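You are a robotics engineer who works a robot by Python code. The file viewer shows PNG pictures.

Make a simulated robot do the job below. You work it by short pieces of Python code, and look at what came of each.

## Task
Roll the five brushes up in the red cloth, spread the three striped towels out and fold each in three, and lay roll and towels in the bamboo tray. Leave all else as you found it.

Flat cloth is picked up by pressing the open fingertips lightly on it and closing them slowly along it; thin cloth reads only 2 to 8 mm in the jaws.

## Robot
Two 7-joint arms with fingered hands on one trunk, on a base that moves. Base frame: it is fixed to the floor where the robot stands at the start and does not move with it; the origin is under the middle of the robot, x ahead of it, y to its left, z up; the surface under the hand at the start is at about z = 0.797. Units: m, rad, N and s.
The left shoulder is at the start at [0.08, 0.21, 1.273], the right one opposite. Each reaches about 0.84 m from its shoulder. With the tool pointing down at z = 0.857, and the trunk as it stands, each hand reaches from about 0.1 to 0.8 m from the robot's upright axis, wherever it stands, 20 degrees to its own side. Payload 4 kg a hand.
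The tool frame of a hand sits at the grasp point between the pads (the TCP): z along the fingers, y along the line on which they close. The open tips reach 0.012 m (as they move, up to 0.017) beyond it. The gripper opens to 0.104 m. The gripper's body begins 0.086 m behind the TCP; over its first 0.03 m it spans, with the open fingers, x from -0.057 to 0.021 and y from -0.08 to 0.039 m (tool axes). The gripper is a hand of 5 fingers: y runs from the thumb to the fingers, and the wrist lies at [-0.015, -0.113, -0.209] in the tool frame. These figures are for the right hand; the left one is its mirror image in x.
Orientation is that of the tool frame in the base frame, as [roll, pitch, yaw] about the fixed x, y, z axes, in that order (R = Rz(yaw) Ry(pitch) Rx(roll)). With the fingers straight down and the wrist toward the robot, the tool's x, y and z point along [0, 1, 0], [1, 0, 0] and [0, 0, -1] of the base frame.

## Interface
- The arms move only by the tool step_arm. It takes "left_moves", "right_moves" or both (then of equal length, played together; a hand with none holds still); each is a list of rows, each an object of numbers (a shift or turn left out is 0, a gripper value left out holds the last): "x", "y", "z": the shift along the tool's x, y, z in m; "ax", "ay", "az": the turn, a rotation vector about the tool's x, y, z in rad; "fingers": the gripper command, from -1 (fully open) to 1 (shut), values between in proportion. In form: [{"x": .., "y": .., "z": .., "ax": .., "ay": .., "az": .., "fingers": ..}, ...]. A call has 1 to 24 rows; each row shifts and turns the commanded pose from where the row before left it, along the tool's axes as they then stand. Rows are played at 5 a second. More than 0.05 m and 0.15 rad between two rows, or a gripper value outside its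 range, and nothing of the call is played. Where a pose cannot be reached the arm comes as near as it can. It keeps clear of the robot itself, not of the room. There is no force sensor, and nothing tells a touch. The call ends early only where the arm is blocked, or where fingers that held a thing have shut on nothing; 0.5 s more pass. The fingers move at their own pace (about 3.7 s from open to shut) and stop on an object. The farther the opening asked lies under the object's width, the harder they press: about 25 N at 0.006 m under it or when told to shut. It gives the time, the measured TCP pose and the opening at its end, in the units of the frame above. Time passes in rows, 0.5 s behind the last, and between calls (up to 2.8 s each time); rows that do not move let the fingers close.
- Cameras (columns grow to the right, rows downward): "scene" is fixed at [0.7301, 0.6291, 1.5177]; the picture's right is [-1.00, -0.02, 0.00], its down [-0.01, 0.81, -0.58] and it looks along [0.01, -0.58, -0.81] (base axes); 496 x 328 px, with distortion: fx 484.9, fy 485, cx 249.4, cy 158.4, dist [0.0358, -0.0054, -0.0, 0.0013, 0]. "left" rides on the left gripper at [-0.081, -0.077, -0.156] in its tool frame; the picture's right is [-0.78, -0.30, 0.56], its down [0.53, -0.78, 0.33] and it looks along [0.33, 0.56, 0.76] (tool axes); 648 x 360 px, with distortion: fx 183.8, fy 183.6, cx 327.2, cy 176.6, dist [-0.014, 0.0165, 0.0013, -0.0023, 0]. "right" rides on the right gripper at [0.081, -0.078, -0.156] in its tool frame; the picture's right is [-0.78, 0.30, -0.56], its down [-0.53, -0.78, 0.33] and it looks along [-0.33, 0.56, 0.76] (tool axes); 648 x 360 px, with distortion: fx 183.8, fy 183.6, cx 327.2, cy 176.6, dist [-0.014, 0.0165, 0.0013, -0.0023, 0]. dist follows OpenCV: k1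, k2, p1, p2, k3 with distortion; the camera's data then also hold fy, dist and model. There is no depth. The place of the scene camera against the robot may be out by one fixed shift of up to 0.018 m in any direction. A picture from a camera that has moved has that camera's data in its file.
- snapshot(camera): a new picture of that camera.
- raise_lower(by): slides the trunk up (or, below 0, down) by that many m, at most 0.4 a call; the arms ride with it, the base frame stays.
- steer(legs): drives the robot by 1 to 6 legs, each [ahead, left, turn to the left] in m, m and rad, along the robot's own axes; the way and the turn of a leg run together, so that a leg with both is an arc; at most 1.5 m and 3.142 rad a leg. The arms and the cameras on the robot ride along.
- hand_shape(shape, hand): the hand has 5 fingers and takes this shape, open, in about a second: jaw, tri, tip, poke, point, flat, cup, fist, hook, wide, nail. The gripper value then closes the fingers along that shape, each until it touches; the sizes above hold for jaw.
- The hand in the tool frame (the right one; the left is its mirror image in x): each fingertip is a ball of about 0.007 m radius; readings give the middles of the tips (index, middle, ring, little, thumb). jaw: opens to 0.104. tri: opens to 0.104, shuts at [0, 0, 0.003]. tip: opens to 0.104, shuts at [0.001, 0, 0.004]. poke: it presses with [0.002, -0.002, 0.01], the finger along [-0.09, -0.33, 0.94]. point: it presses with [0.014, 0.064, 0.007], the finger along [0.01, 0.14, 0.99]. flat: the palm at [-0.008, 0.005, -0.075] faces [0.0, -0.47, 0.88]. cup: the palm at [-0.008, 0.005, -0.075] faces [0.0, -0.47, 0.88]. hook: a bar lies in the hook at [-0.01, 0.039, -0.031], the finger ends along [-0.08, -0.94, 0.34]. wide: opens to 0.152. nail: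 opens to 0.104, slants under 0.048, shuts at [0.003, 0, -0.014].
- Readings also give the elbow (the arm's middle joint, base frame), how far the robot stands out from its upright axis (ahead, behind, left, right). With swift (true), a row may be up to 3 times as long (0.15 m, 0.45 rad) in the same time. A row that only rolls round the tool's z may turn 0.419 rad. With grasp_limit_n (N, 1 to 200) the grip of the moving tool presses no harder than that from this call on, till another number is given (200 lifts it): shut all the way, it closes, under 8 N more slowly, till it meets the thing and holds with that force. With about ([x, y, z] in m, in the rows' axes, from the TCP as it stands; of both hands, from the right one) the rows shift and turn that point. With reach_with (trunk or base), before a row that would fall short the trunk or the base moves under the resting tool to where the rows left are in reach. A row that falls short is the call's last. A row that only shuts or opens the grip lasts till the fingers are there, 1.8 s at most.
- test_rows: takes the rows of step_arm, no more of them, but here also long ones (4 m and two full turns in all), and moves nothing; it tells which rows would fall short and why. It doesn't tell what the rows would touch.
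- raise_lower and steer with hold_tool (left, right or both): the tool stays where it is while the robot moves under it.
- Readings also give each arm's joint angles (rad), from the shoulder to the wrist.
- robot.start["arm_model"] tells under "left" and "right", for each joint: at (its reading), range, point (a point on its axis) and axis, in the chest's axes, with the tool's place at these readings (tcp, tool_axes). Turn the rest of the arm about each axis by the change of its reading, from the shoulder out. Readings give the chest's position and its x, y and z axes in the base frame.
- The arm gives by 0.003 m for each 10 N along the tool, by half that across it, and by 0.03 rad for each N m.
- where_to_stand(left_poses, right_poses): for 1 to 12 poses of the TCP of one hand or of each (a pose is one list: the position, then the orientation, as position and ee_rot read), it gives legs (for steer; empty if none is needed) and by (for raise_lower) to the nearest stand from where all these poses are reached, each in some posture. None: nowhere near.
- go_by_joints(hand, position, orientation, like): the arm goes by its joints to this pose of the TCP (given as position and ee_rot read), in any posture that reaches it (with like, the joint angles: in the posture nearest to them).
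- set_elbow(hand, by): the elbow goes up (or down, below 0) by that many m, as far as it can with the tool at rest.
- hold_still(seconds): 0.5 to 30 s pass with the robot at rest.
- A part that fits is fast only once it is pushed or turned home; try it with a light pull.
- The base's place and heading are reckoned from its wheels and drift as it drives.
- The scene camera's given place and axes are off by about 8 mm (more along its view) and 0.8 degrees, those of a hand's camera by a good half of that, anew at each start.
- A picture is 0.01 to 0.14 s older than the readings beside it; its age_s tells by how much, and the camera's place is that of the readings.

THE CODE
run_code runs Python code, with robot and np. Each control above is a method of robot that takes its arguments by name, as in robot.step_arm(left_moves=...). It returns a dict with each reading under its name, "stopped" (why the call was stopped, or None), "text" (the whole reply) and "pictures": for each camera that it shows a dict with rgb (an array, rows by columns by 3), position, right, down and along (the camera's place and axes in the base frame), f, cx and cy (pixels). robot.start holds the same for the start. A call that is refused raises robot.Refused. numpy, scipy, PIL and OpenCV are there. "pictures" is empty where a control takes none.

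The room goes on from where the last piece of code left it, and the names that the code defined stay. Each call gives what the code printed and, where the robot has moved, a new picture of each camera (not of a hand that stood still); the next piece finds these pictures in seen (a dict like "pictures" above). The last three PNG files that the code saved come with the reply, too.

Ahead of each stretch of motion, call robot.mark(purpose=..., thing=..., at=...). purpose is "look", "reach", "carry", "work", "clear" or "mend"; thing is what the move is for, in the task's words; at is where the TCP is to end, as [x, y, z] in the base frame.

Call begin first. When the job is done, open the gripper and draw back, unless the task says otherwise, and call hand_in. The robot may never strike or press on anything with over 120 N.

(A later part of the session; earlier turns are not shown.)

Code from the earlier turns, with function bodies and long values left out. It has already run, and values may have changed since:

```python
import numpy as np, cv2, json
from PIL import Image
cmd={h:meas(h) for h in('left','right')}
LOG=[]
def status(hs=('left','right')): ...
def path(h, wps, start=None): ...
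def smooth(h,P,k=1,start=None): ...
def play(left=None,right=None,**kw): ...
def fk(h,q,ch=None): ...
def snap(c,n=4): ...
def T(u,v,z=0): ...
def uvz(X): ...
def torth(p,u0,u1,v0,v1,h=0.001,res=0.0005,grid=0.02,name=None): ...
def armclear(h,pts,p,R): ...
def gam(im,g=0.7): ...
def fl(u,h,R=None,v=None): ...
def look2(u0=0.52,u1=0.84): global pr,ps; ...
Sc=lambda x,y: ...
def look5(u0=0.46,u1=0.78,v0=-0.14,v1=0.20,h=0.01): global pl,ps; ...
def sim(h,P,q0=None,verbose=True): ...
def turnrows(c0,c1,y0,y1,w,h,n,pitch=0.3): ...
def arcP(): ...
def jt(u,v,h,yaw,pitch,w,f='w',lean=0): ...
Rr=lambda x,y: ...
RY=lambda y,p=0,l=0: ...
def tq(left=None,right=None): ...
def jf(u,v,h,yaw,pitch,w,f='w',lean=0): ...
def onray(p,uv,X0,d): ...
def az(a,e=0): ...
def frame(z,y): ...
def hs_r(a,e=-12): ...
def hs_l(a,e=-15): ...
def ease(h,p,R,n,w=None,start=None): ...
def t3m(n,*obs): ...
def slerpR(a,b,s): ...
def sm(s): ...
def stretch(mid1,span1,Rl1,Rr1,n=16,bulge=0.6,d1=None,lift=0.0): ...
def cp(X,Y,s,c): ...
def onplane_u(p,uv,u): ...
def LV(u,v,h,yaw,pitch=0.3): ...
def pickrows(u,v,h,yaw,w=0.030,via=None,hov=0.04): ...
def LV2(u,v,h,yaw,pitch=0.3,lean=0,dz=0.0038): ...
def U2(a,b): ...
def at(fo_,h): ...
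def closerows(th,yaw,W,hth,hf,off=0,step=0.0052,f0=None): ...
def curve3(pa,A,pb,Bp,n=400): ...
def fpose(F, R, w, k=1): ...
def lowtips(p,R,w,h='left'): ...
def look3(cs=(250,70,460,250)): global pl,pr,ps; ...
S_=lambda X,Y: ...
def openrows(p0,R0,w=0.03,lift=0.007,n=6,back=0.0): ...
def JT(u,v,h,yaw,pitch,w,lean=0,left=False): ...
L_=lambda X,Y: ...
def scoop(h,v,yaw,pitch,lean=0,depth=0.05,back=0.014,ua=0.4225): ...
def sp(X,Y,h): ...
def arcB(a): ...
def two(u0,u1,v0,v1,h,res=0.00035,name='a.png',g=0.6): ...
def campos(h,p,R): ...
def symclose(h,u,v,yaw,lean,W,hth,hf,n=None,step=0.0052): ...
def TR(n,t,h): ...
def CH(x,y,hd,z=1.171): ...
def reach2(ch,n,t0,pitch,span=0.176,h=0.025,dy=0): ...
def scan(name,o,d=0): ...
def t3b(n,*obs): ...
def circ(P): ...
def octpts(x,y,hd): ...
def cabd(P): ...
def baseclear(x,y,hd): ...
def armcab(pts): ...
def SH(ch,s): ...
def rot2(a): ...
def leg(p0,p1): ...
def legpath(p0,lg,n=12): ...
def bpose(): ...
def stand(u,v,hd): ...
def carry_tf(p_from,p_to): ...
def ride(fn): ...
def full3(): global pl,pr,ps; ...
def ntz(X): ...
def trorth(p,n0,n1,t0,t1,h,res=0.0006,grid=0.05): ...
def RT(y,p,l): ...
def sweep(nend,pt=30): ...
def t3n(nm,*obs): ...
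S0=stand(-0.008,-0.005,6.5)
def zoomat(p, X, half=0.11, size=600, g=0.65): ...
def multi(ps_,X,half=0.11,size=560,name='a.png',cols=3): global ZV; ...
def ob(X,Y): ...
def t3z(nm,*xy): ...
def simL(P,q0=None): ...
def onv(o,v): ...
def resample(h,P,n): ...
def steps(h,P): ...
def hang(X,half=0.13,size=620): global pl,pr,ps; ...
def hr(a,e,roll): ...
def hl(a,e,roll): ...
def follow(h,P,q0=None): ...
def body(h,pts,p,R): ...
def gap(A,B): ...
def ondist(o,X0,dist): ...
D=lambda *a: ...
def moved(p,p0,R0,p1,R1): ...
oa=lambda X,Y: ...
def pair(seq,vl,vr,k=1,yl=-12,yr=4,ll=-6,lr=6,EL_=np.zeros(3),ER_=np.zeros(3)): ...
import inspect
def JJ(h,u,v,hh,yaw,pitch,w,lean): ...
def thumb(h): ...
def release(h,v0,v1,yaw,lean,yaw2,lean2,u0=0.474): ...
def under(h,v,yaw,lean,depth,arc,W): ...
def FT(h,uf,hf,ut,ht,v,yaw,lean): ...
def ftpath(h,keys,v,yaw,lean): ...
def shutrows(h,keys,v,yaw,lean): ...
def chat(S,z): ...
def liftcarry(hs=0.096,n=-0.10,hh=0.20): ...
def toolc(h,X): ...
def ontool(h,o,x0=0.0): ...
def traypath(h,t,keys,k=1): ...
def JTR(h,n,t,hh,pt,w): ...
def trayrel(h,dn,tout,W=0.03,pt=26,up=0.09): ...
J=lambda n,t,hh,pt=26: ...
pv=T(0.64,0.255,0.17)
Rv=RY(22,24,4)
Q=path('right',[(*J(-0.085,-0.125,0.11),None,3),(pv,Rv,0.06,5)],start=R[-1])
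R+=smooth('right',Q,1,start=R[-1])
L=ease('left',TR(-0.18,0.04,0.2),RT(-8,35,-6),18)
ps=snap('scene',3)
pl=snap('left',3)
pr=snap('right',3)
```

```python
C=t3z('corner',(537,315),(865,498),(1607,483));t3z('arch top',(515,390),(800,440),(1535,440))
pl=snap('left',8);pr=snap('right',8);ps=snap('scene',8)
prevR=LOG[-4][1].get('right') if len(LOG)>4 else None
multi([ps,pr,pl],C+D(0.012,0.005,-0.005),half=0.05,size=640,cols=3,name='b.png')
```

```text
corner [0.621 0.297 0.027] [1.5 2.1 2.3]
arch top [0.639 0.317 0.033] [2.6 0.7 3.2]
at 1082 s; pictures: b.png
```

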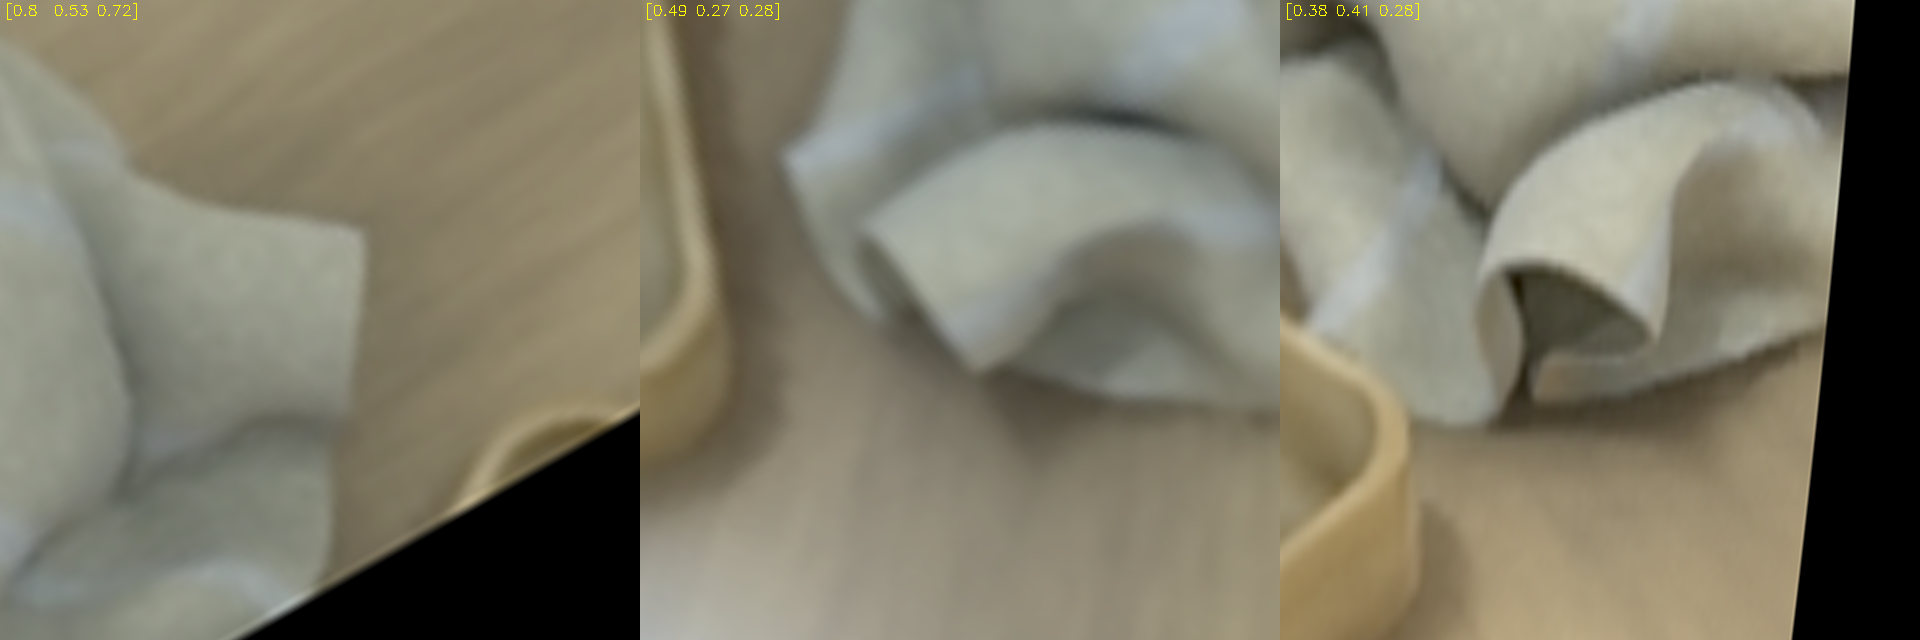

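```python
multi([ps,pr,pl],T(0.69,0.27,0.03),half=0.11,size=640,cols=3,name='b.png')
t3z('stripe mid, far end',(290,378),(955,298),(1612,278));t3z('stripe mid, near end',(358,420),(915,340),(1595,330))
t3z('stripe right',(378,268),(1083,365));t3z('stripe left',(830,225),(1458,262));t3z('far peak',(135,380),(960,158),(1530,192))
t3z('valley',(255,410),(905,235));t3z('tube top',(430,365),(900,372),(1640,352))
```

```text
stripe mid, far end [0.704 0.272 0.03 ] [13.6  3.  14.1]
stripe mid, near end [0.688 0.288 0.022] [17.9  2.5 16. ]
stripe right [0.666 0.243 0.028] [15.4 15.4]
stripe left [0.709 0.314 0.055] [0.9 0.9]
far peak [0.757 0.271 0.044] [1.2 0.8 1.9]
valley [0.724 0.292 0.035] [1.7 1.7]
tube top [0.659 0.287 0.037] [15.   2.7 16.3]
at 1082 s; pictures: b.png
```

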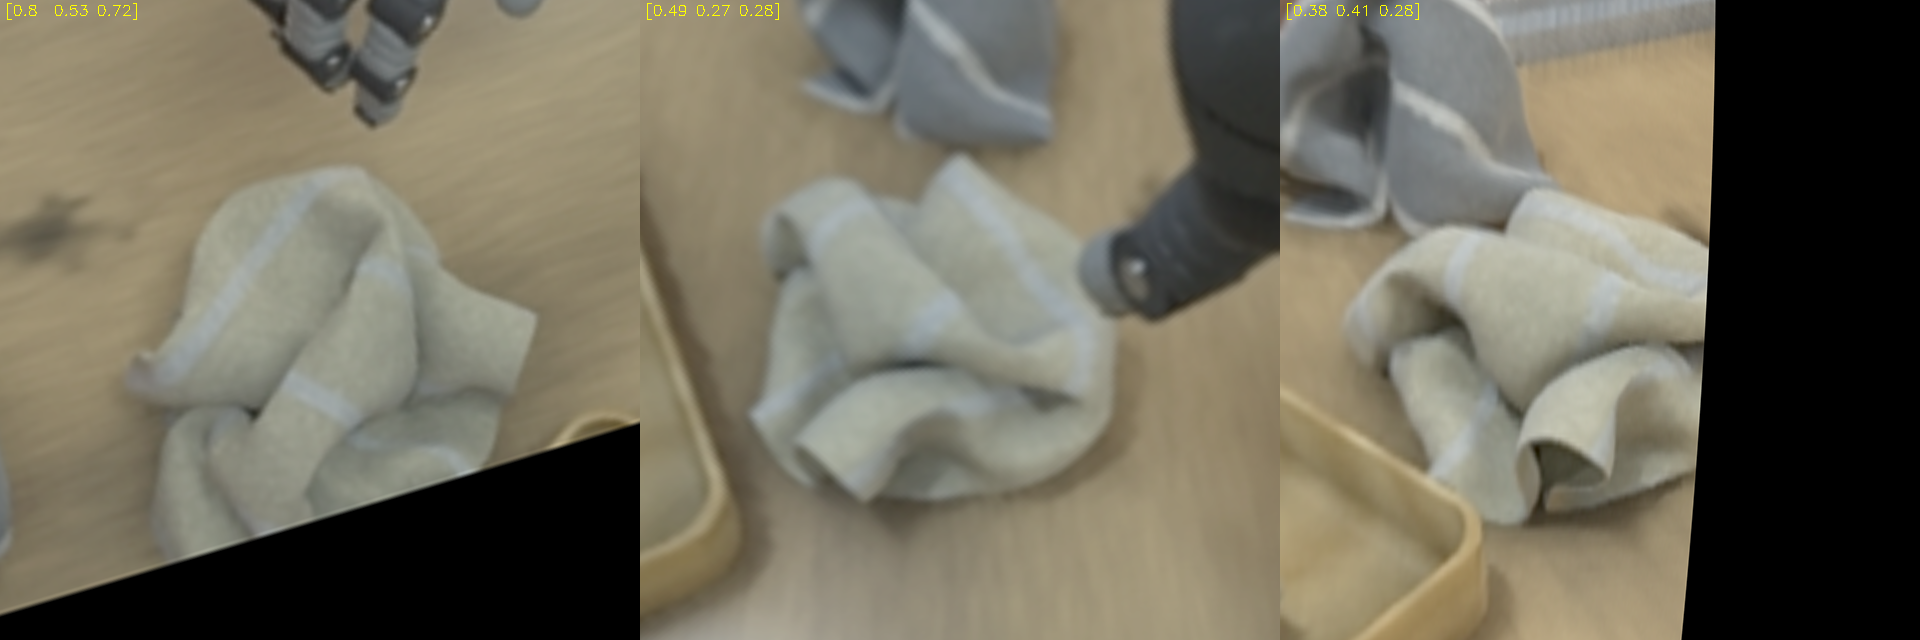

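```python
A=t3z('a',(322,397),(830,225),(1458,262));B=t3z('b',(380,268),(935,320),(1603,305));t3z('c',(345,175),(1083,350))
t3z('d',(255,520),(1362,325));
Image.fromarray(gam(np.hstack([torth(p,0.59,0.79,0.18,0.38,0.05,res=0.00033) for p in(ps,pr,pl)]),0.7)).save('a.png')
```

```text
a [0.704 0.312 0.06 ] [4.7 1.6 3.8]
b [0.669 0.276 0.055] [5.  1.8 3.9]
c [0.664 0.231 0.049] [0.1 0.1]
d [0.737 0.334 0.021] [8.5 8.5]
at 1082 s; pictures: a.png
```

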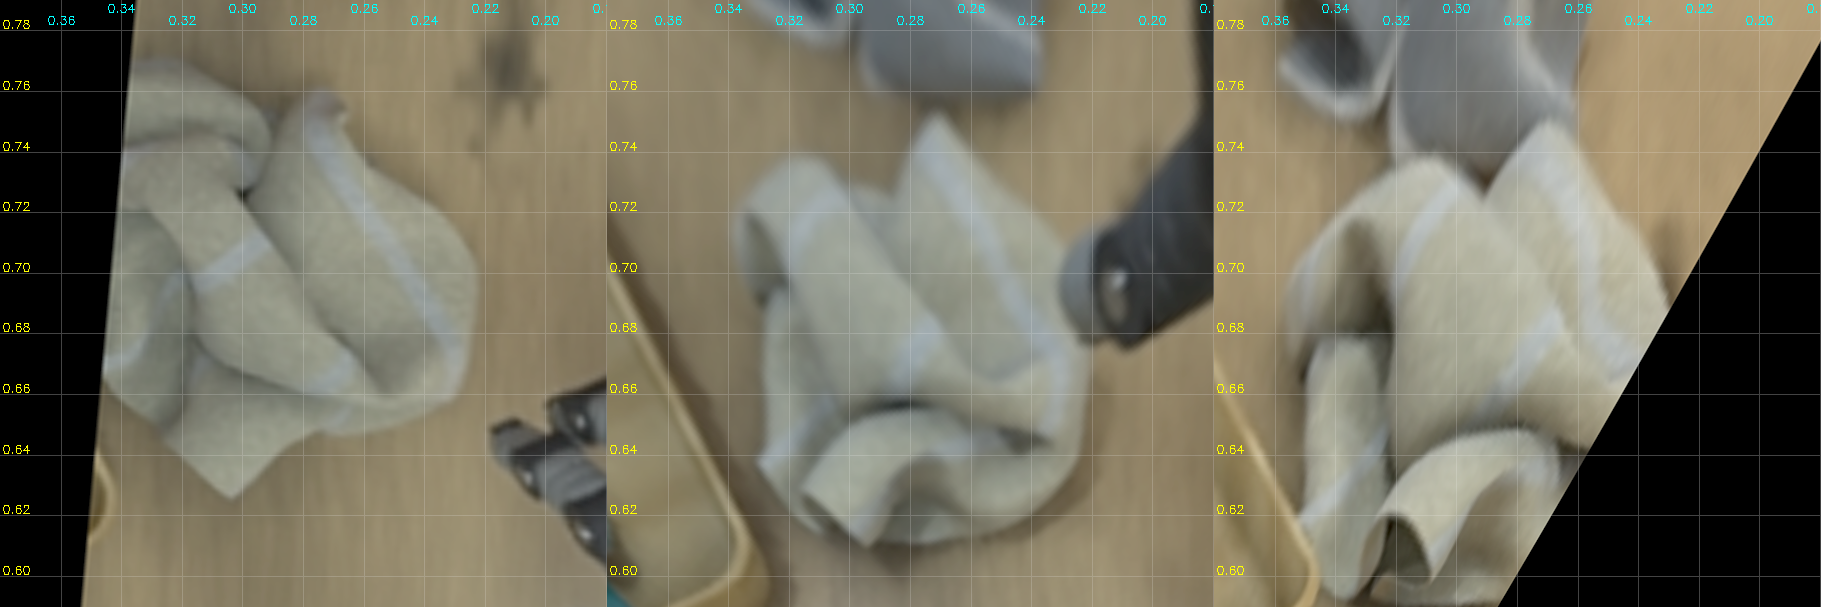

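```python
Rg=RY(2,20,4);pg=T(0.663,0.256,0.036)
R=path('right',[(pg-Rg[:,2]*0.045,Rg,0.046,5),(pg,Rg,0.046,3)]);R=smooth('right',R,1)
R+=[(pg,Rg,1.0)]
print(tq(right=R),steps('right',R));sim('right',R)
robot.mark(purpose='reach',thing='beige striped towel',at=pg.tolist())
play(right=R,grasp_limit_n=18);status(('right',))
hang(pg,0.1,640)
```

```text
(True, 'every row is in reach') (0.018, 0.071)
err 0.0000 bottle 0.305 margin 0.98 elbow_h 0.13 q [-0.47  0.69  0.5   1.09 -0.85 -0.84  0.73]
right p [0.6301 0.3279 0.83  ] err mm [ 0.3 -1.5 -3. ] rot [ 0.   0.2 -0.1] open 0.0 elbow [0.223, 0.09, 0.928] q [-0.469, 0.674, 0.51, 1.107, -0.84, -0.831, 0.717]
t 1086.5 stopped None chest [-0.031, 0.0473, 1.1738]
at 1087 s; pictures: scene, right, a.png
```

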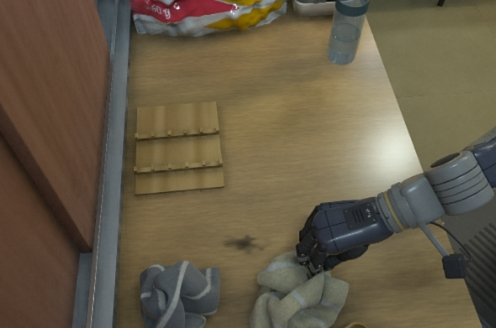

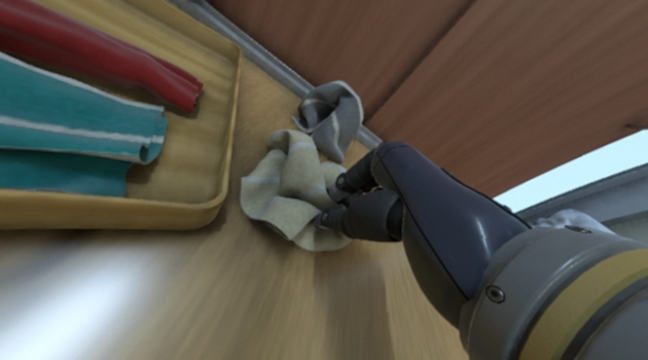

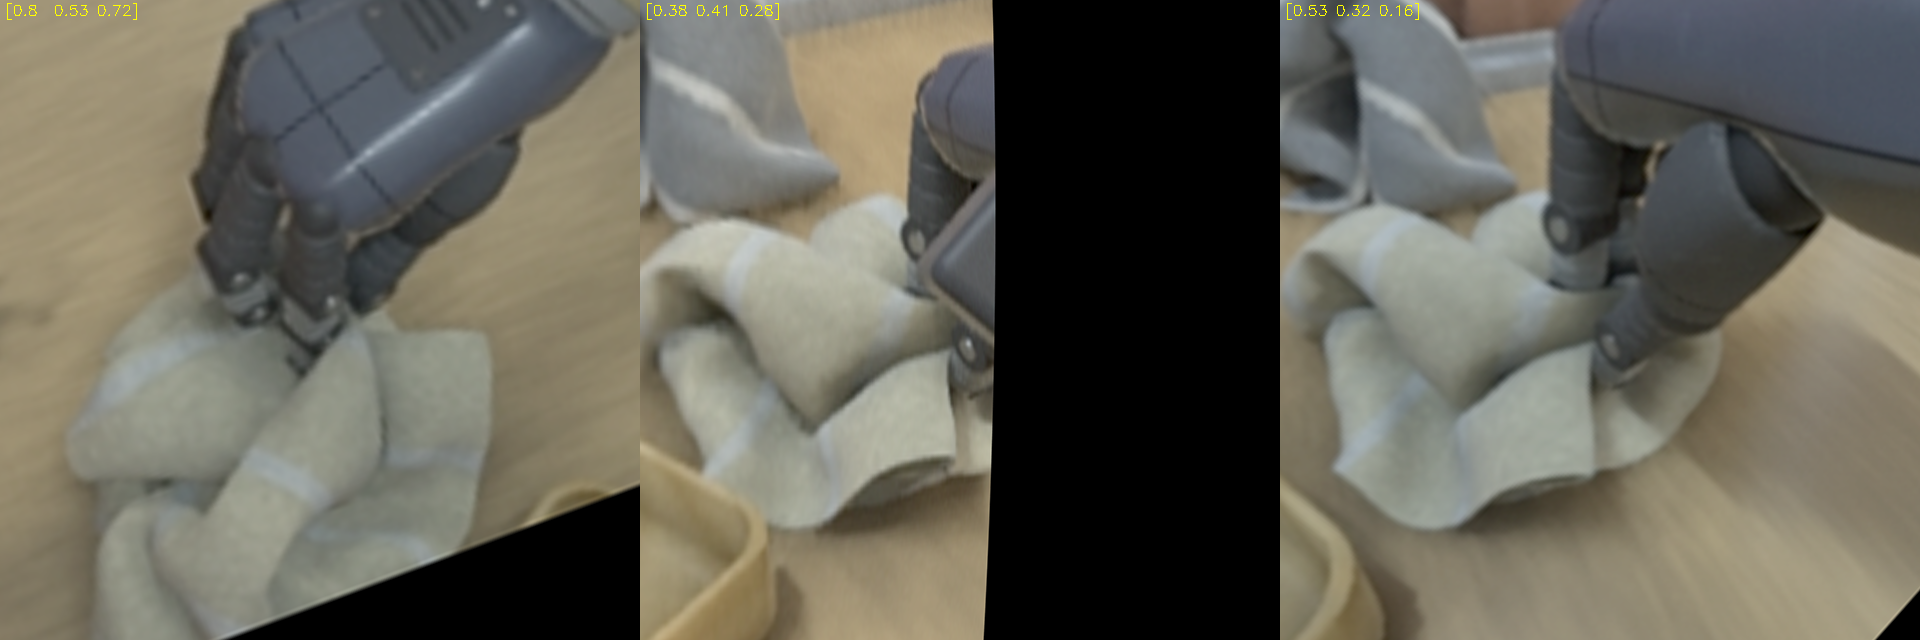

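```python
f=carry_tf(S0,bpose());p1,R1=f(T(0.655,-0.06,0.39),RY(-2,56,0));print(uvz(p1))
R=path('right',[(pg+D(0,0,0.05),Rg,None,3),(pg+D(-0.005,0,0.16),slerpR(Rg,R1,0.3),None,4)]);R+=ease('right',p1,R1,9,start=R[-1]);R=smooth('right',R,2)
print(tq(right=R),steps('right',R));q1=sim('right',R)
wp=[bpose(),stand(-0.026,0.02,21),S0]
for w in wp:
    p,Q,pts=fk('right',q1,chat(w,1.173));print(uvz(p).round(3),round(armclear('right',pts,p,Q),3),baseclear(*w))
robot.mark(purpose='work',thing='beige striped towel',at=p1.tolist())
play(right=R);status(('right',))
```

```text
[0.5643 0.3504 0.39  ]
(True, 'every row is in reach') (0.032, 0.074)
err 0.0000 bottle 0.307 margin 0.92 elbow_h 0.14 q [-0.59  0.86  0.24  1.65 -0.61 -0.87  0.19]
[0.564 0.35  0.389] 0.314 (np.float64(0.021126499021882544), np.float64(0.19886832684626315))
[0.63  0.133 0.389] 0.254 (np.float64(0.0374968954280038), np.float64(0.22994974915726074))
[ 0.655 -0.06   0.389] 0.154 (np.float64(0.03993735765254405), np.float64(0.2544726070323874))
right p [0.5222 0.4079 1.1852] err mm [ 1.2 -4.2 -1.8] rot [0.2 0.2 0.4] open 0.0 elbow [0.218, 0.134, 0.961] q [-0.604, 0.855, 0.265, 1.672, -0.59, -0.874, 0.168]
t 1090.7 stopped None chest [-0.0313, 0.0475, 1.1729]
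at 1091 s; pictures: scene, right
```

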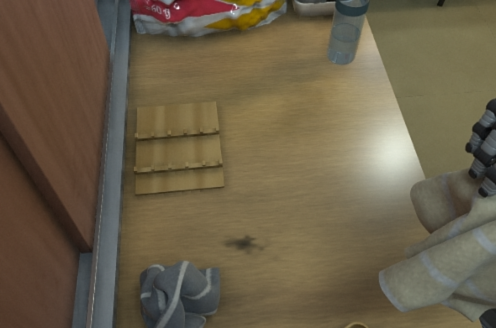

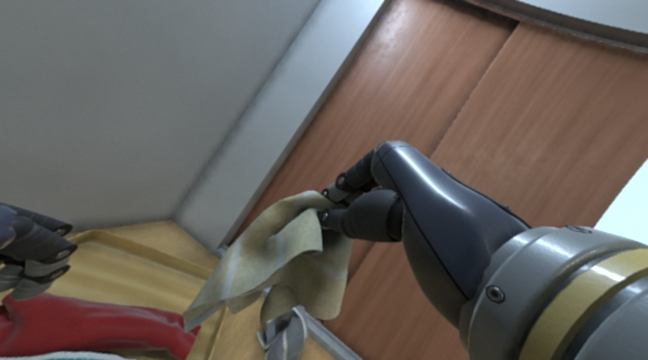

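```python
wp=[bpose(),stand(-0.026,0.02,21),S0];lg=[leg(a,b) for a,b in zip(wp,wp[1:])]
robot.mark(purpose='carry',thing='beige striped towel',at=T(0.655,-0.06,0.39).tolist())
ride(lambda:robot.steer(legs=lg));print([uvz(cmd[h][0]).round(3) for h in('left','right')])
```

```text
stopped None base [-0.007 -0.006] 6.3 chest z 1.1729
[array([0.678, 0.112, 0.2  ]), array([ 0.657, -0.061,  0.39 ])]
at 1094 s; pictures: scene, right, left
```

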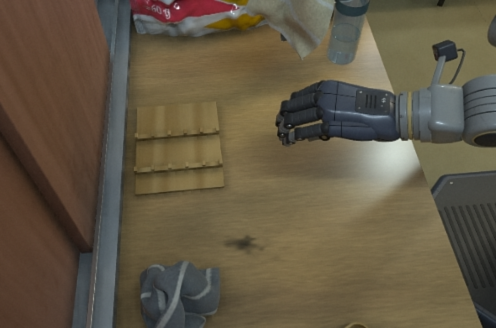

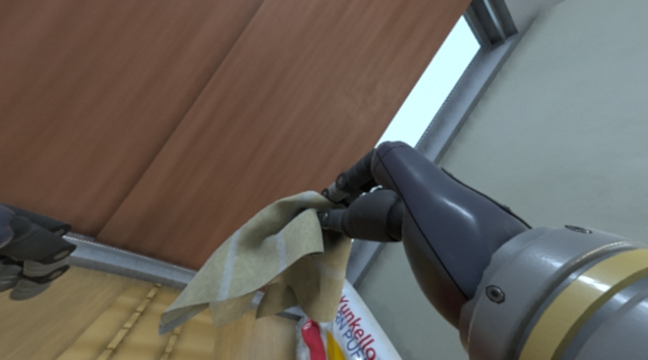

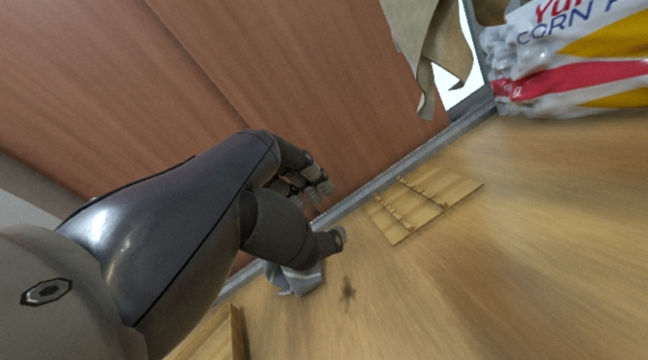

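```python
hang(cmd['right'][0]+D(0,0,-0.11),0.16,640)
```

```text
at 1095 s; pictures: a.png
```

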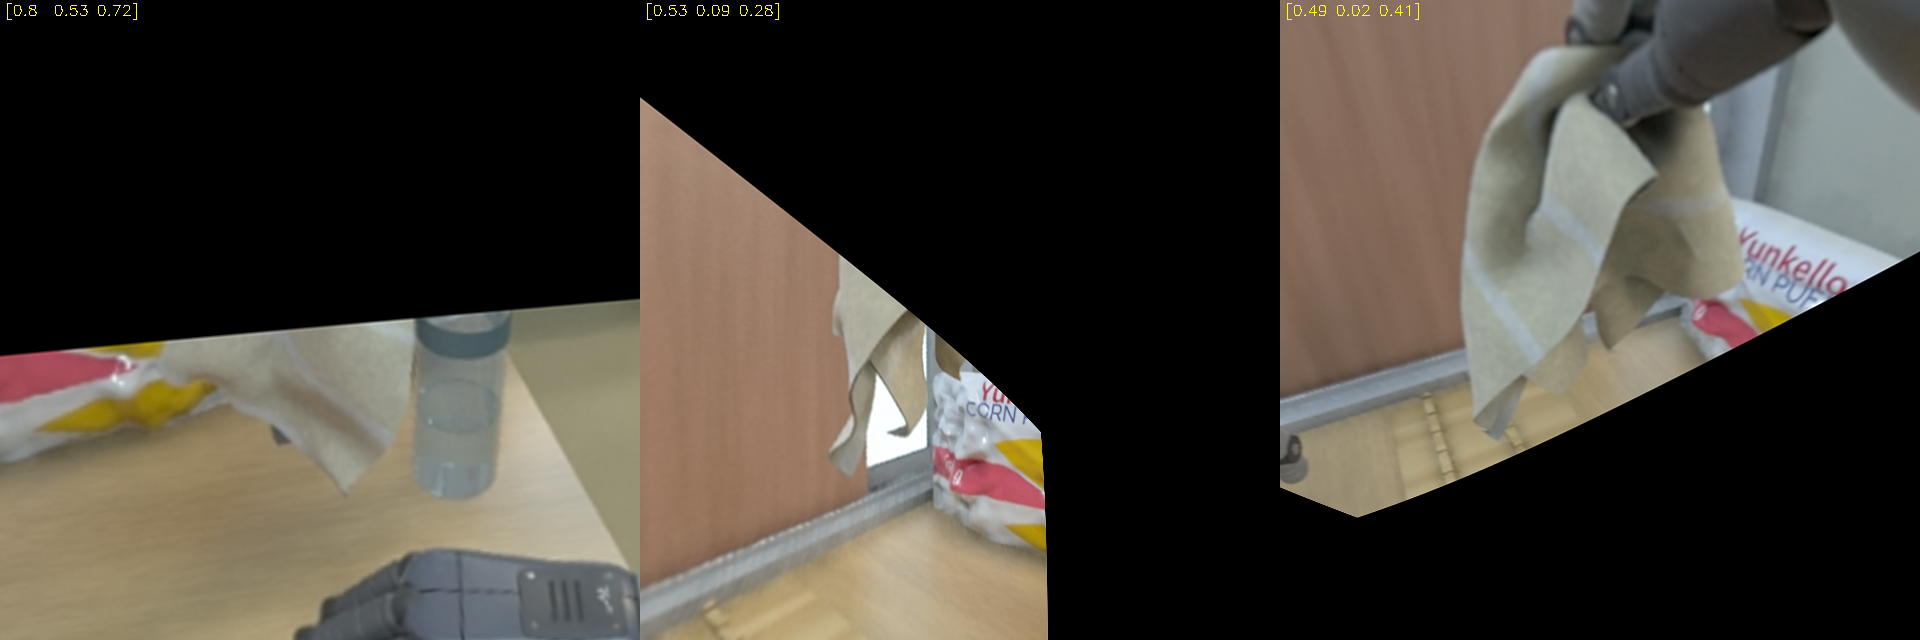

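```python
C=t3z('low corner',(346,497),(848,475),(1495,438));t3z('tip2',(280,445),(905,435),(1612,348))
multi([ps,pl,pr],C+D(0,-0.01,0.03),half=0.07,size=640,cols=3,name='b.png')
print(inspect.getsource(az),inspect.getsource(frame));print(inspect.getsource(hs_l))
```

```text
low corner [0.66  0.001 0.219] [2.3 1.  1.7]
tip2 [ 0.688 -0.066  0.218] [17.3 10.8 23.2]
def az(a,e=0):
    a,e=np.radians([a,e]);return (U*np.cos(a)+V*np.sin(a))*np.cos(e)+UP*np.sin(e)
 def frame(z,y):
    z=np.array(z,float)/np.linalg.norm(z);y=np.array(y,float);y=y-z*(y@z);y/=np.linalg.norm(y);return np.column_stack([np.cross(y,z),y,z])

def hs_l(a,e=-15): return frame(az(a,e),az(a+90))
at 1095 s; pictures: b.png
```

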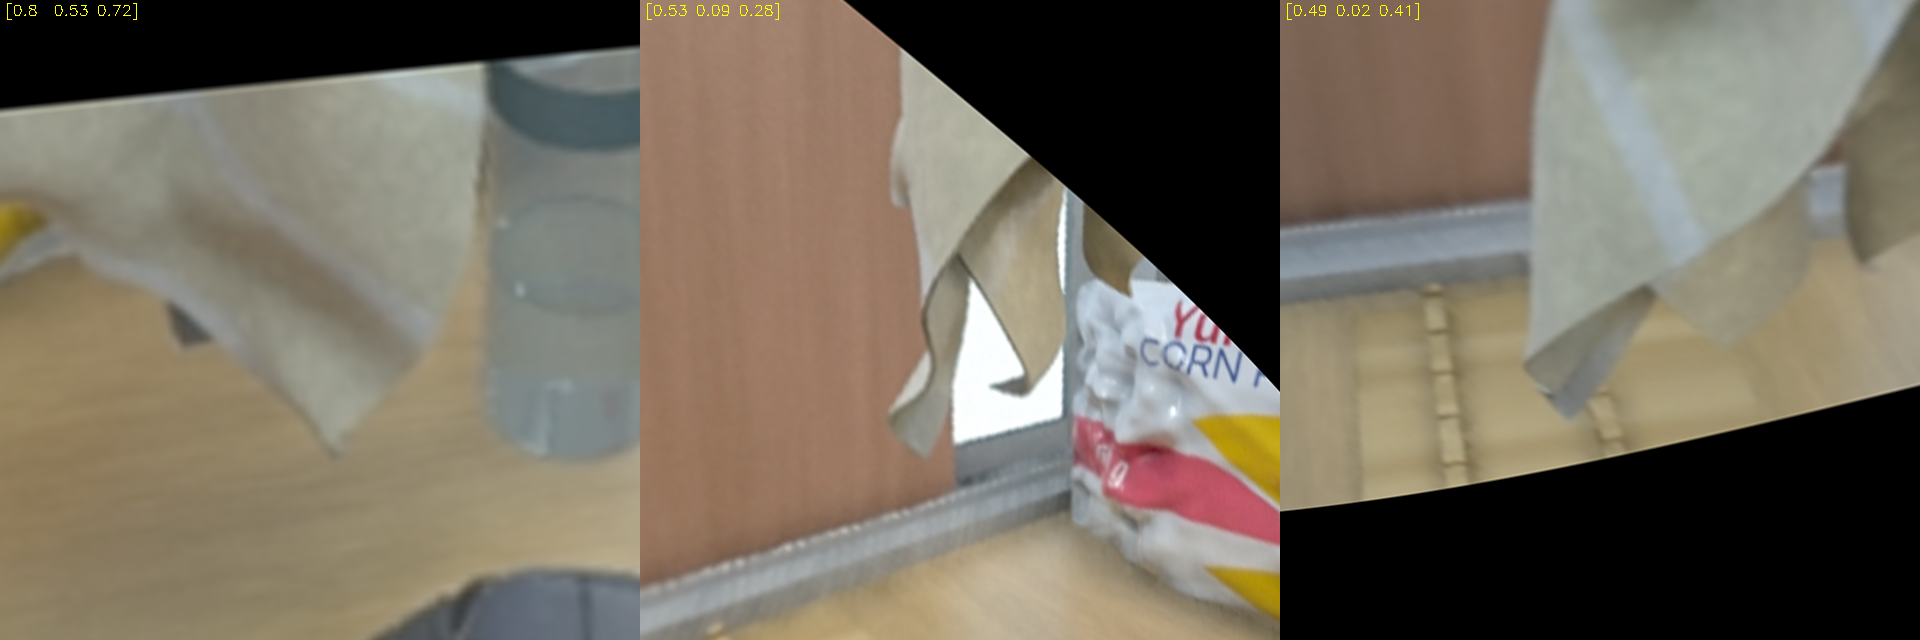

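```python
C=t3z('corner',(338,457),(922,457),(1570,418));S_=t3z('stripe end',(432,335),(1698,252));K=t3z('kink',(890,415),(1527,365))
A=[ob(*a)[1] for a in [(300,410),(250,362),(200,322),(120,278),(70,252)]]
B=[ob(*a)[1] for a in [(922,457),(945,400),(962,330),(968,275)]]
print(curve3(ps,A,pl,B))
B=[ob(*a)[1] for a in [(1570,418),(1610,360),(1655,290)]]
print(curve3(ps,A[:3],pr,B))
for yaw,pt in[(70,56),(85,56),(100,56),(100,40),(115,45)]:
    R=ease('right',T(0.64,0.05,0.39),RY(yaw,pt,0),20);print(yaw,pt,tq(right=R));sim('right',R)
```

```text
corner [0.659 0.    0.218] [2.1 1.5 2.1]
stripe end [ 0.644 -0.014  0.26 ] [20.1 20.1]
kink [0.667 0.006 0.229] [1.3 1.3]
[[ 0.665 -0.007  0.225  0.   ]
 [ 0.674 -0.017  0.233  0.   ]
 [ 0.683 -0.027  0.239  0.   ]
 [ 0.698 -0.04   0.244  0.   ]
 [ 0.708 -0.047  0.247  0.   ]]
[[ 0.664 -0.009  0.224  0.   ]
 [ 0.673 -0.019  0.231  0.   ]
 [ 0.682 -0.028  0.236  0.002]]
70 56 (True, 'every row is in reach')
err 0.0000 bottle 0.031 margin 0.73 elbow_h 0.16 q [-0.19  1.14  0.21  1.04  1.21 -1.28 -0.98]
85 56 (True, 'every row is in reach')
err 0.0000 bottle 0.023 margin 0.52 elbow_h 0.16 q [-0.13  1.35  0.25  0.6   1.34 -1.49 -1.22]
100 56 (True, 'every row is in reach')
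err 0.0154 bottle 0.019 margin 0.03 elbow_h 0.16 q [-0.07  1.6   0.27  0.06  1.36 -1.65 -1.48]
100 40 (False, 'right hand would fall short: row 19 (row 19: joint 4 at its end (1 is at the shoulder); short by 0.004 m and 0.07 rad; no clear posture reaches the last pose from here; it does with the base 0.1 m ahead and 0.0 to the le')
err 0.0189 bottle 0.047 margin 0.03 elbow_h 0.17 q [-0.09  1.7   0.25  0.06  1.11 -1.66 -1.41]
115 45 (False, 'right hand would fall short: row 16, 17, 18, 19, 20 (row 16: joint 4 at its end (1 is at the shoulder); short by 0.003 m and 0.052 rad; no clear posture reaches the last pose from here; it does with the base 0.2 m ahead ')
err 0.0544 bottle 0.033 margin 0.03 elbow_h 0.16 q [-0.09  1.67  0.24  0.06  1.22 -1.81 -1.48]
at 1095 s; pictures: scene
```

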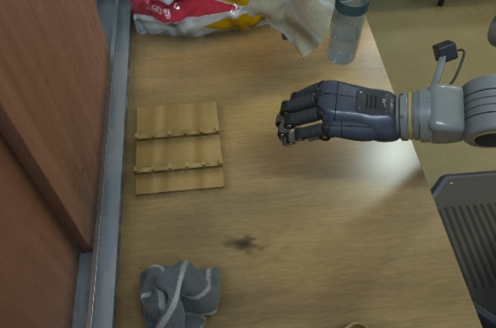

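```python
L=ease('left',T(0.55,0.24,0.25),hl(-46,4,24),12,w=0.04)
R=ease('right',T(0.645,0.09,0.385),RY(-2,56,0),12)
print(tq(L,R),steps('left',L),steps('right',R));simL(L);sim('right',R)
robot.mark(purpose='reach',thing='beige striped towel',at=L[-1][0].tolist())
play(left=L,right=R);status()
```

```text
(True, 'every row is in reach') (0.019, 0.136) (0.016, 0.0)
L err 0.0000 cab 0.212 margin 0.80 elbow [0.08 0.19 0.08] [ 0.09  0.09  0.35  1.76  1.68 -0.61 -0.25]
err 0.0000 bottle 0.158 margin 0.93 elbow_h 0.17 q [-0.84  0.99  0.17  1.31 -1.09 -0.89  0.63]
left p [0.5206 0.3028 1.0454] err mm [ 1.3  2.1 -1.6] rot [ 0.1  0.  -0.4] open 0.0396 elbow [0.059, 0.204, 0.873] q [0.096, 0.087, 0.351, 1.765, 1.676, -0.614, -0.244]
right p [0.6295 0.1593 1.1811] err mm [-1.2 -3.1 -0.9] rot [0.2 0.1 0.4] open 0.0 elbow [0.234, -0.013, 0.99] q [-0.836, 0.981, 0.164, 1.34, -1.073, -0.902, 0.621]
t 1097.7 stopped None chest [-0.0025, -0.0073, 1.1729]
at 1098 s; pictures: scene, right, left
```

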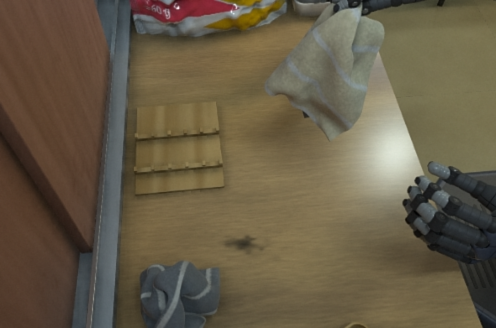

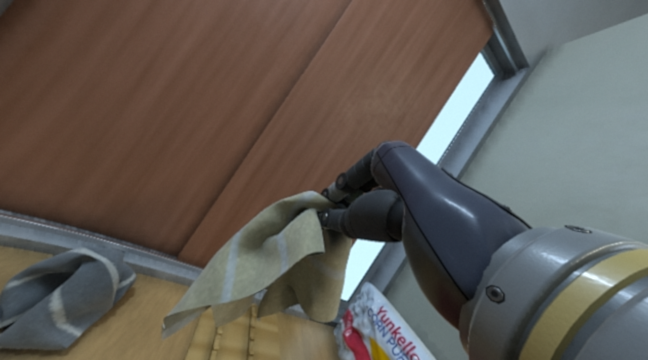

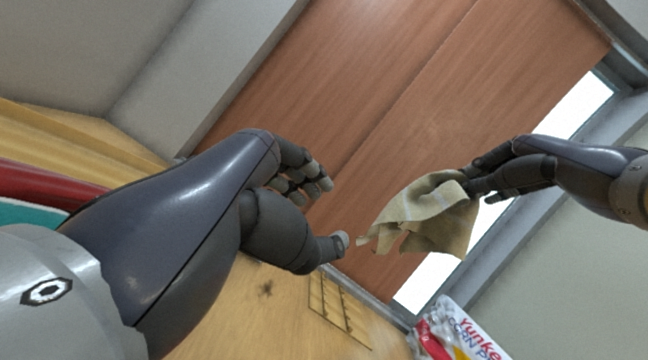

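```python
hang(cmd['right'][0]+D(0.01,0,-0.11),0.14,640)
```

```text
at 1099 s; pictures: a.png
```

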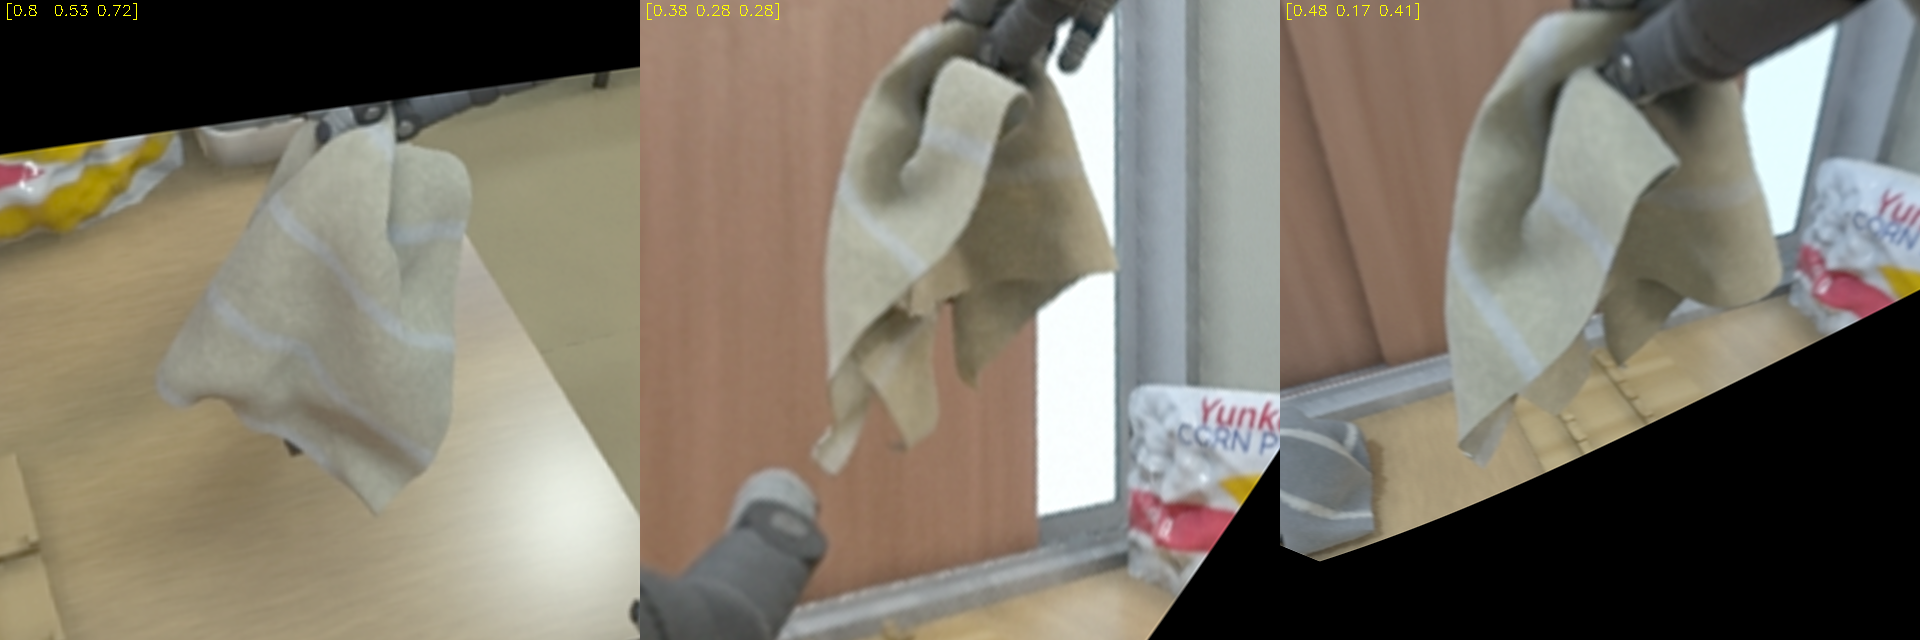

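```python
C1=t3z('C1',(378,515),(833,473),(1483,467));C2=t3z('C2',(295,455),(905,450),(1555,415));t3z('C2lr',(905,450),(1555,415));t3z('C2sl',(295,455),(897,449));C3=t3z('C3',(975,387),(1622,367));t3z('right tip',(1115,268),(1780,283));t3z('hem apex',(158,385),(912,318))
pl=snap('left',8);pr=snap('right',8)
multi([ps,pl,pr],T(0.69,0.07,0.26),half=0.075,size=640,cols=3,name='b.png')
```

```text
C1 [0.649 0.153 0.215] [2.3 1.2 2. ]
C2 [0.671 0.109 0.214] [2.4 3.2 2.6]
C2lr [0.665 0.111 0.218] [1. 1.]
C2sl [0.674 0.112 0.217] [1.2 1.2]
C3 [0.656 0.079 0.244] [1.4 1.4]
right tip [0.619 0.029 0.298] [1.9 1.9]
hem apex [0.724 0.083 0.267] [12.6 12.6]
at 1099 s; pictures: b.png
```

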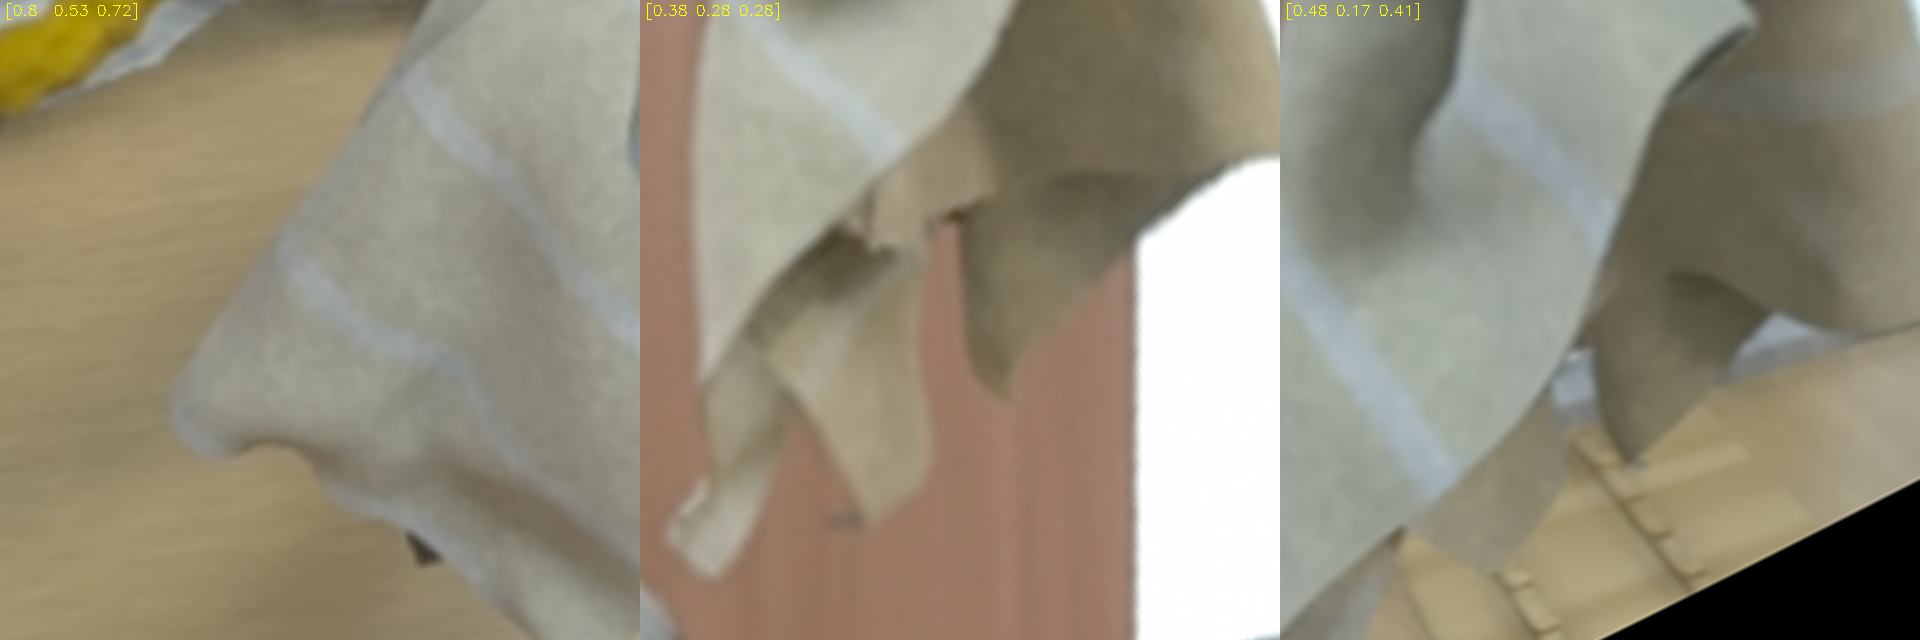

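```python
R=ease('right',T(0.635,0.11,0.385),RY(66,56,0),16)
L=ease('left',T(0.595,0.255,0.195),hl(-72,14,10),16,w=0.035)
print(tq(L,R),steps('left',L),steps('right',R));simL(L);sim('right',R)
```

```text
(True, 'every row is in reach') (0.006, 0.045) (0.002, 0.092)
L err 0.0000 cab 0.211 margin 0.78 elbow [0.19 0.23 0.1 ] [ 0.3   0.46  0.36  1.11  1.74 -1.23 -0.13]
err 0.0000 bottle 0.060 margin 0.95 elbow_h 0.17 q [-0.25  1.09  0.06  1.1   1.18 -1.05 -0.88]
at 1099 s; pictures: scene
```

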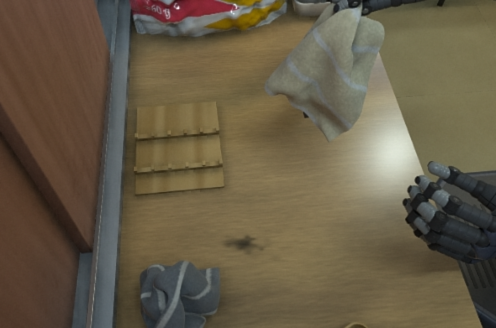

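```python
robot.mark(purpose='reach',thing='beige striped towel',at=L[-1][0].tolist())
play(left=L,right=R);status()
```

```text
left p [0.5629 0.3223 0.9912] err mm [ 0.6  1.6 -0.8] rot [-0.1  0.3 -0.3] open 0.0336 elbow [0.16, 0.248, 0.896] q [0.297, 0.456, 0.368, 1.124, 1.73, -1.234, -0.115]
right p [0.6172 0.1775 1.1809] err mm [-1.3 -3.7 -1.1] rot [-0.1  0.5  0.2] open 0.0 elbow [0.336, -0.119, 1.013] q [-0.243, 1.073, 0.061, 1.127, 1.178, -1.068, -0.869]
t 1102.2 stopped None chest [-0.0015, -0.0074, 1.173]
at 1102 s; pictures: scene, right, left
```

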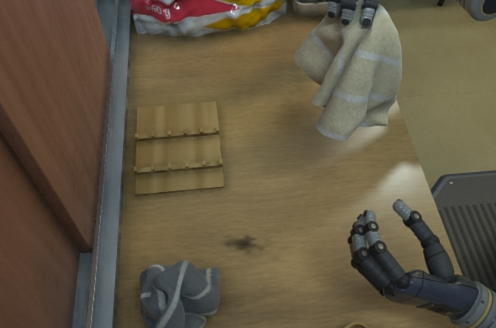

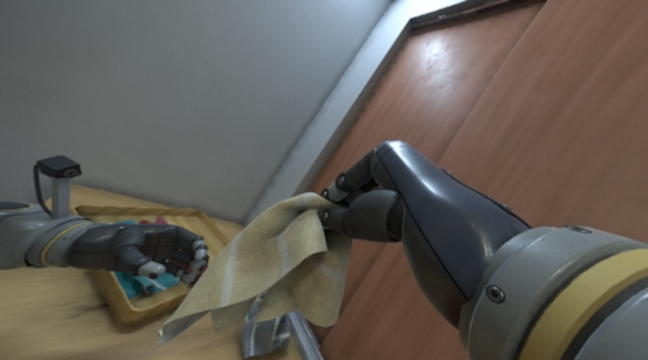

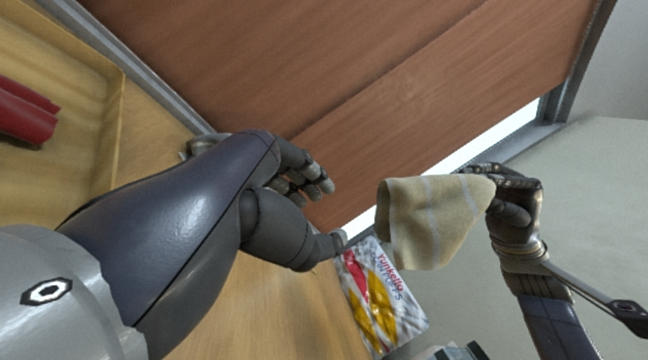

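```python
hang(T(0.635,0.14,0.26),0.11,640)
```

```text
at 1103 s; pictures: a.png
```

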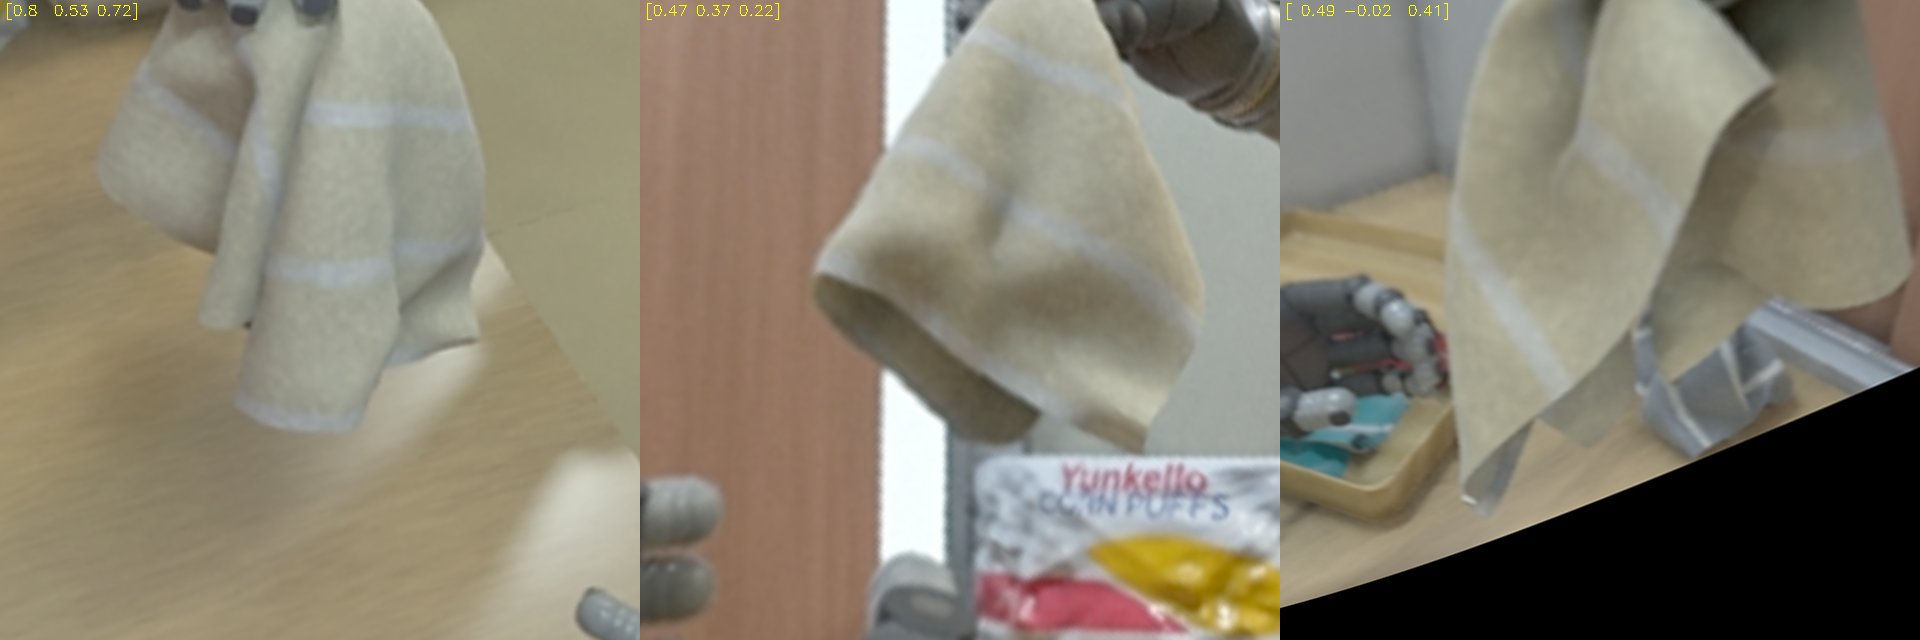

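```python
C2=t3z('C2',(1012,442),(1587,447));C1=t3z('C1',(1145,450),(1483,515),(478,340));t3z('apex',(815,275),(240,402))
A=[ob(*a)[1] for a in [(1570,435),(1555,423),(1540,412)]]
B=[ob(*a)[1] for a in [(815,285),(830,318),(860,345),(900,385),(950,425),(985,440),(1012,442),(1040,415)]]
print(curve3(pr,A,pl,B))
pl=snap('left',8);pr=snap('right',8)
multi([ps,pl,pr],C2+D(0,0,0.01),half=0.05,size=640,cols=3,name='b.png')
```

```text
C2 [0.62  0.13  0.218] [0.7 0.7]
C1 [0.572 0.133 0.216] [0.4 3.7 3.8]
apex [0.675 0.172 0.274] [2.4 2.4]
[[0.618 0.137 0.218 0.   ]
 [0.618 0.146 0.219 0.   ]
 [0.617 0.154 0.219 0.   ]]
at 1103 s; pictures: b.png
```

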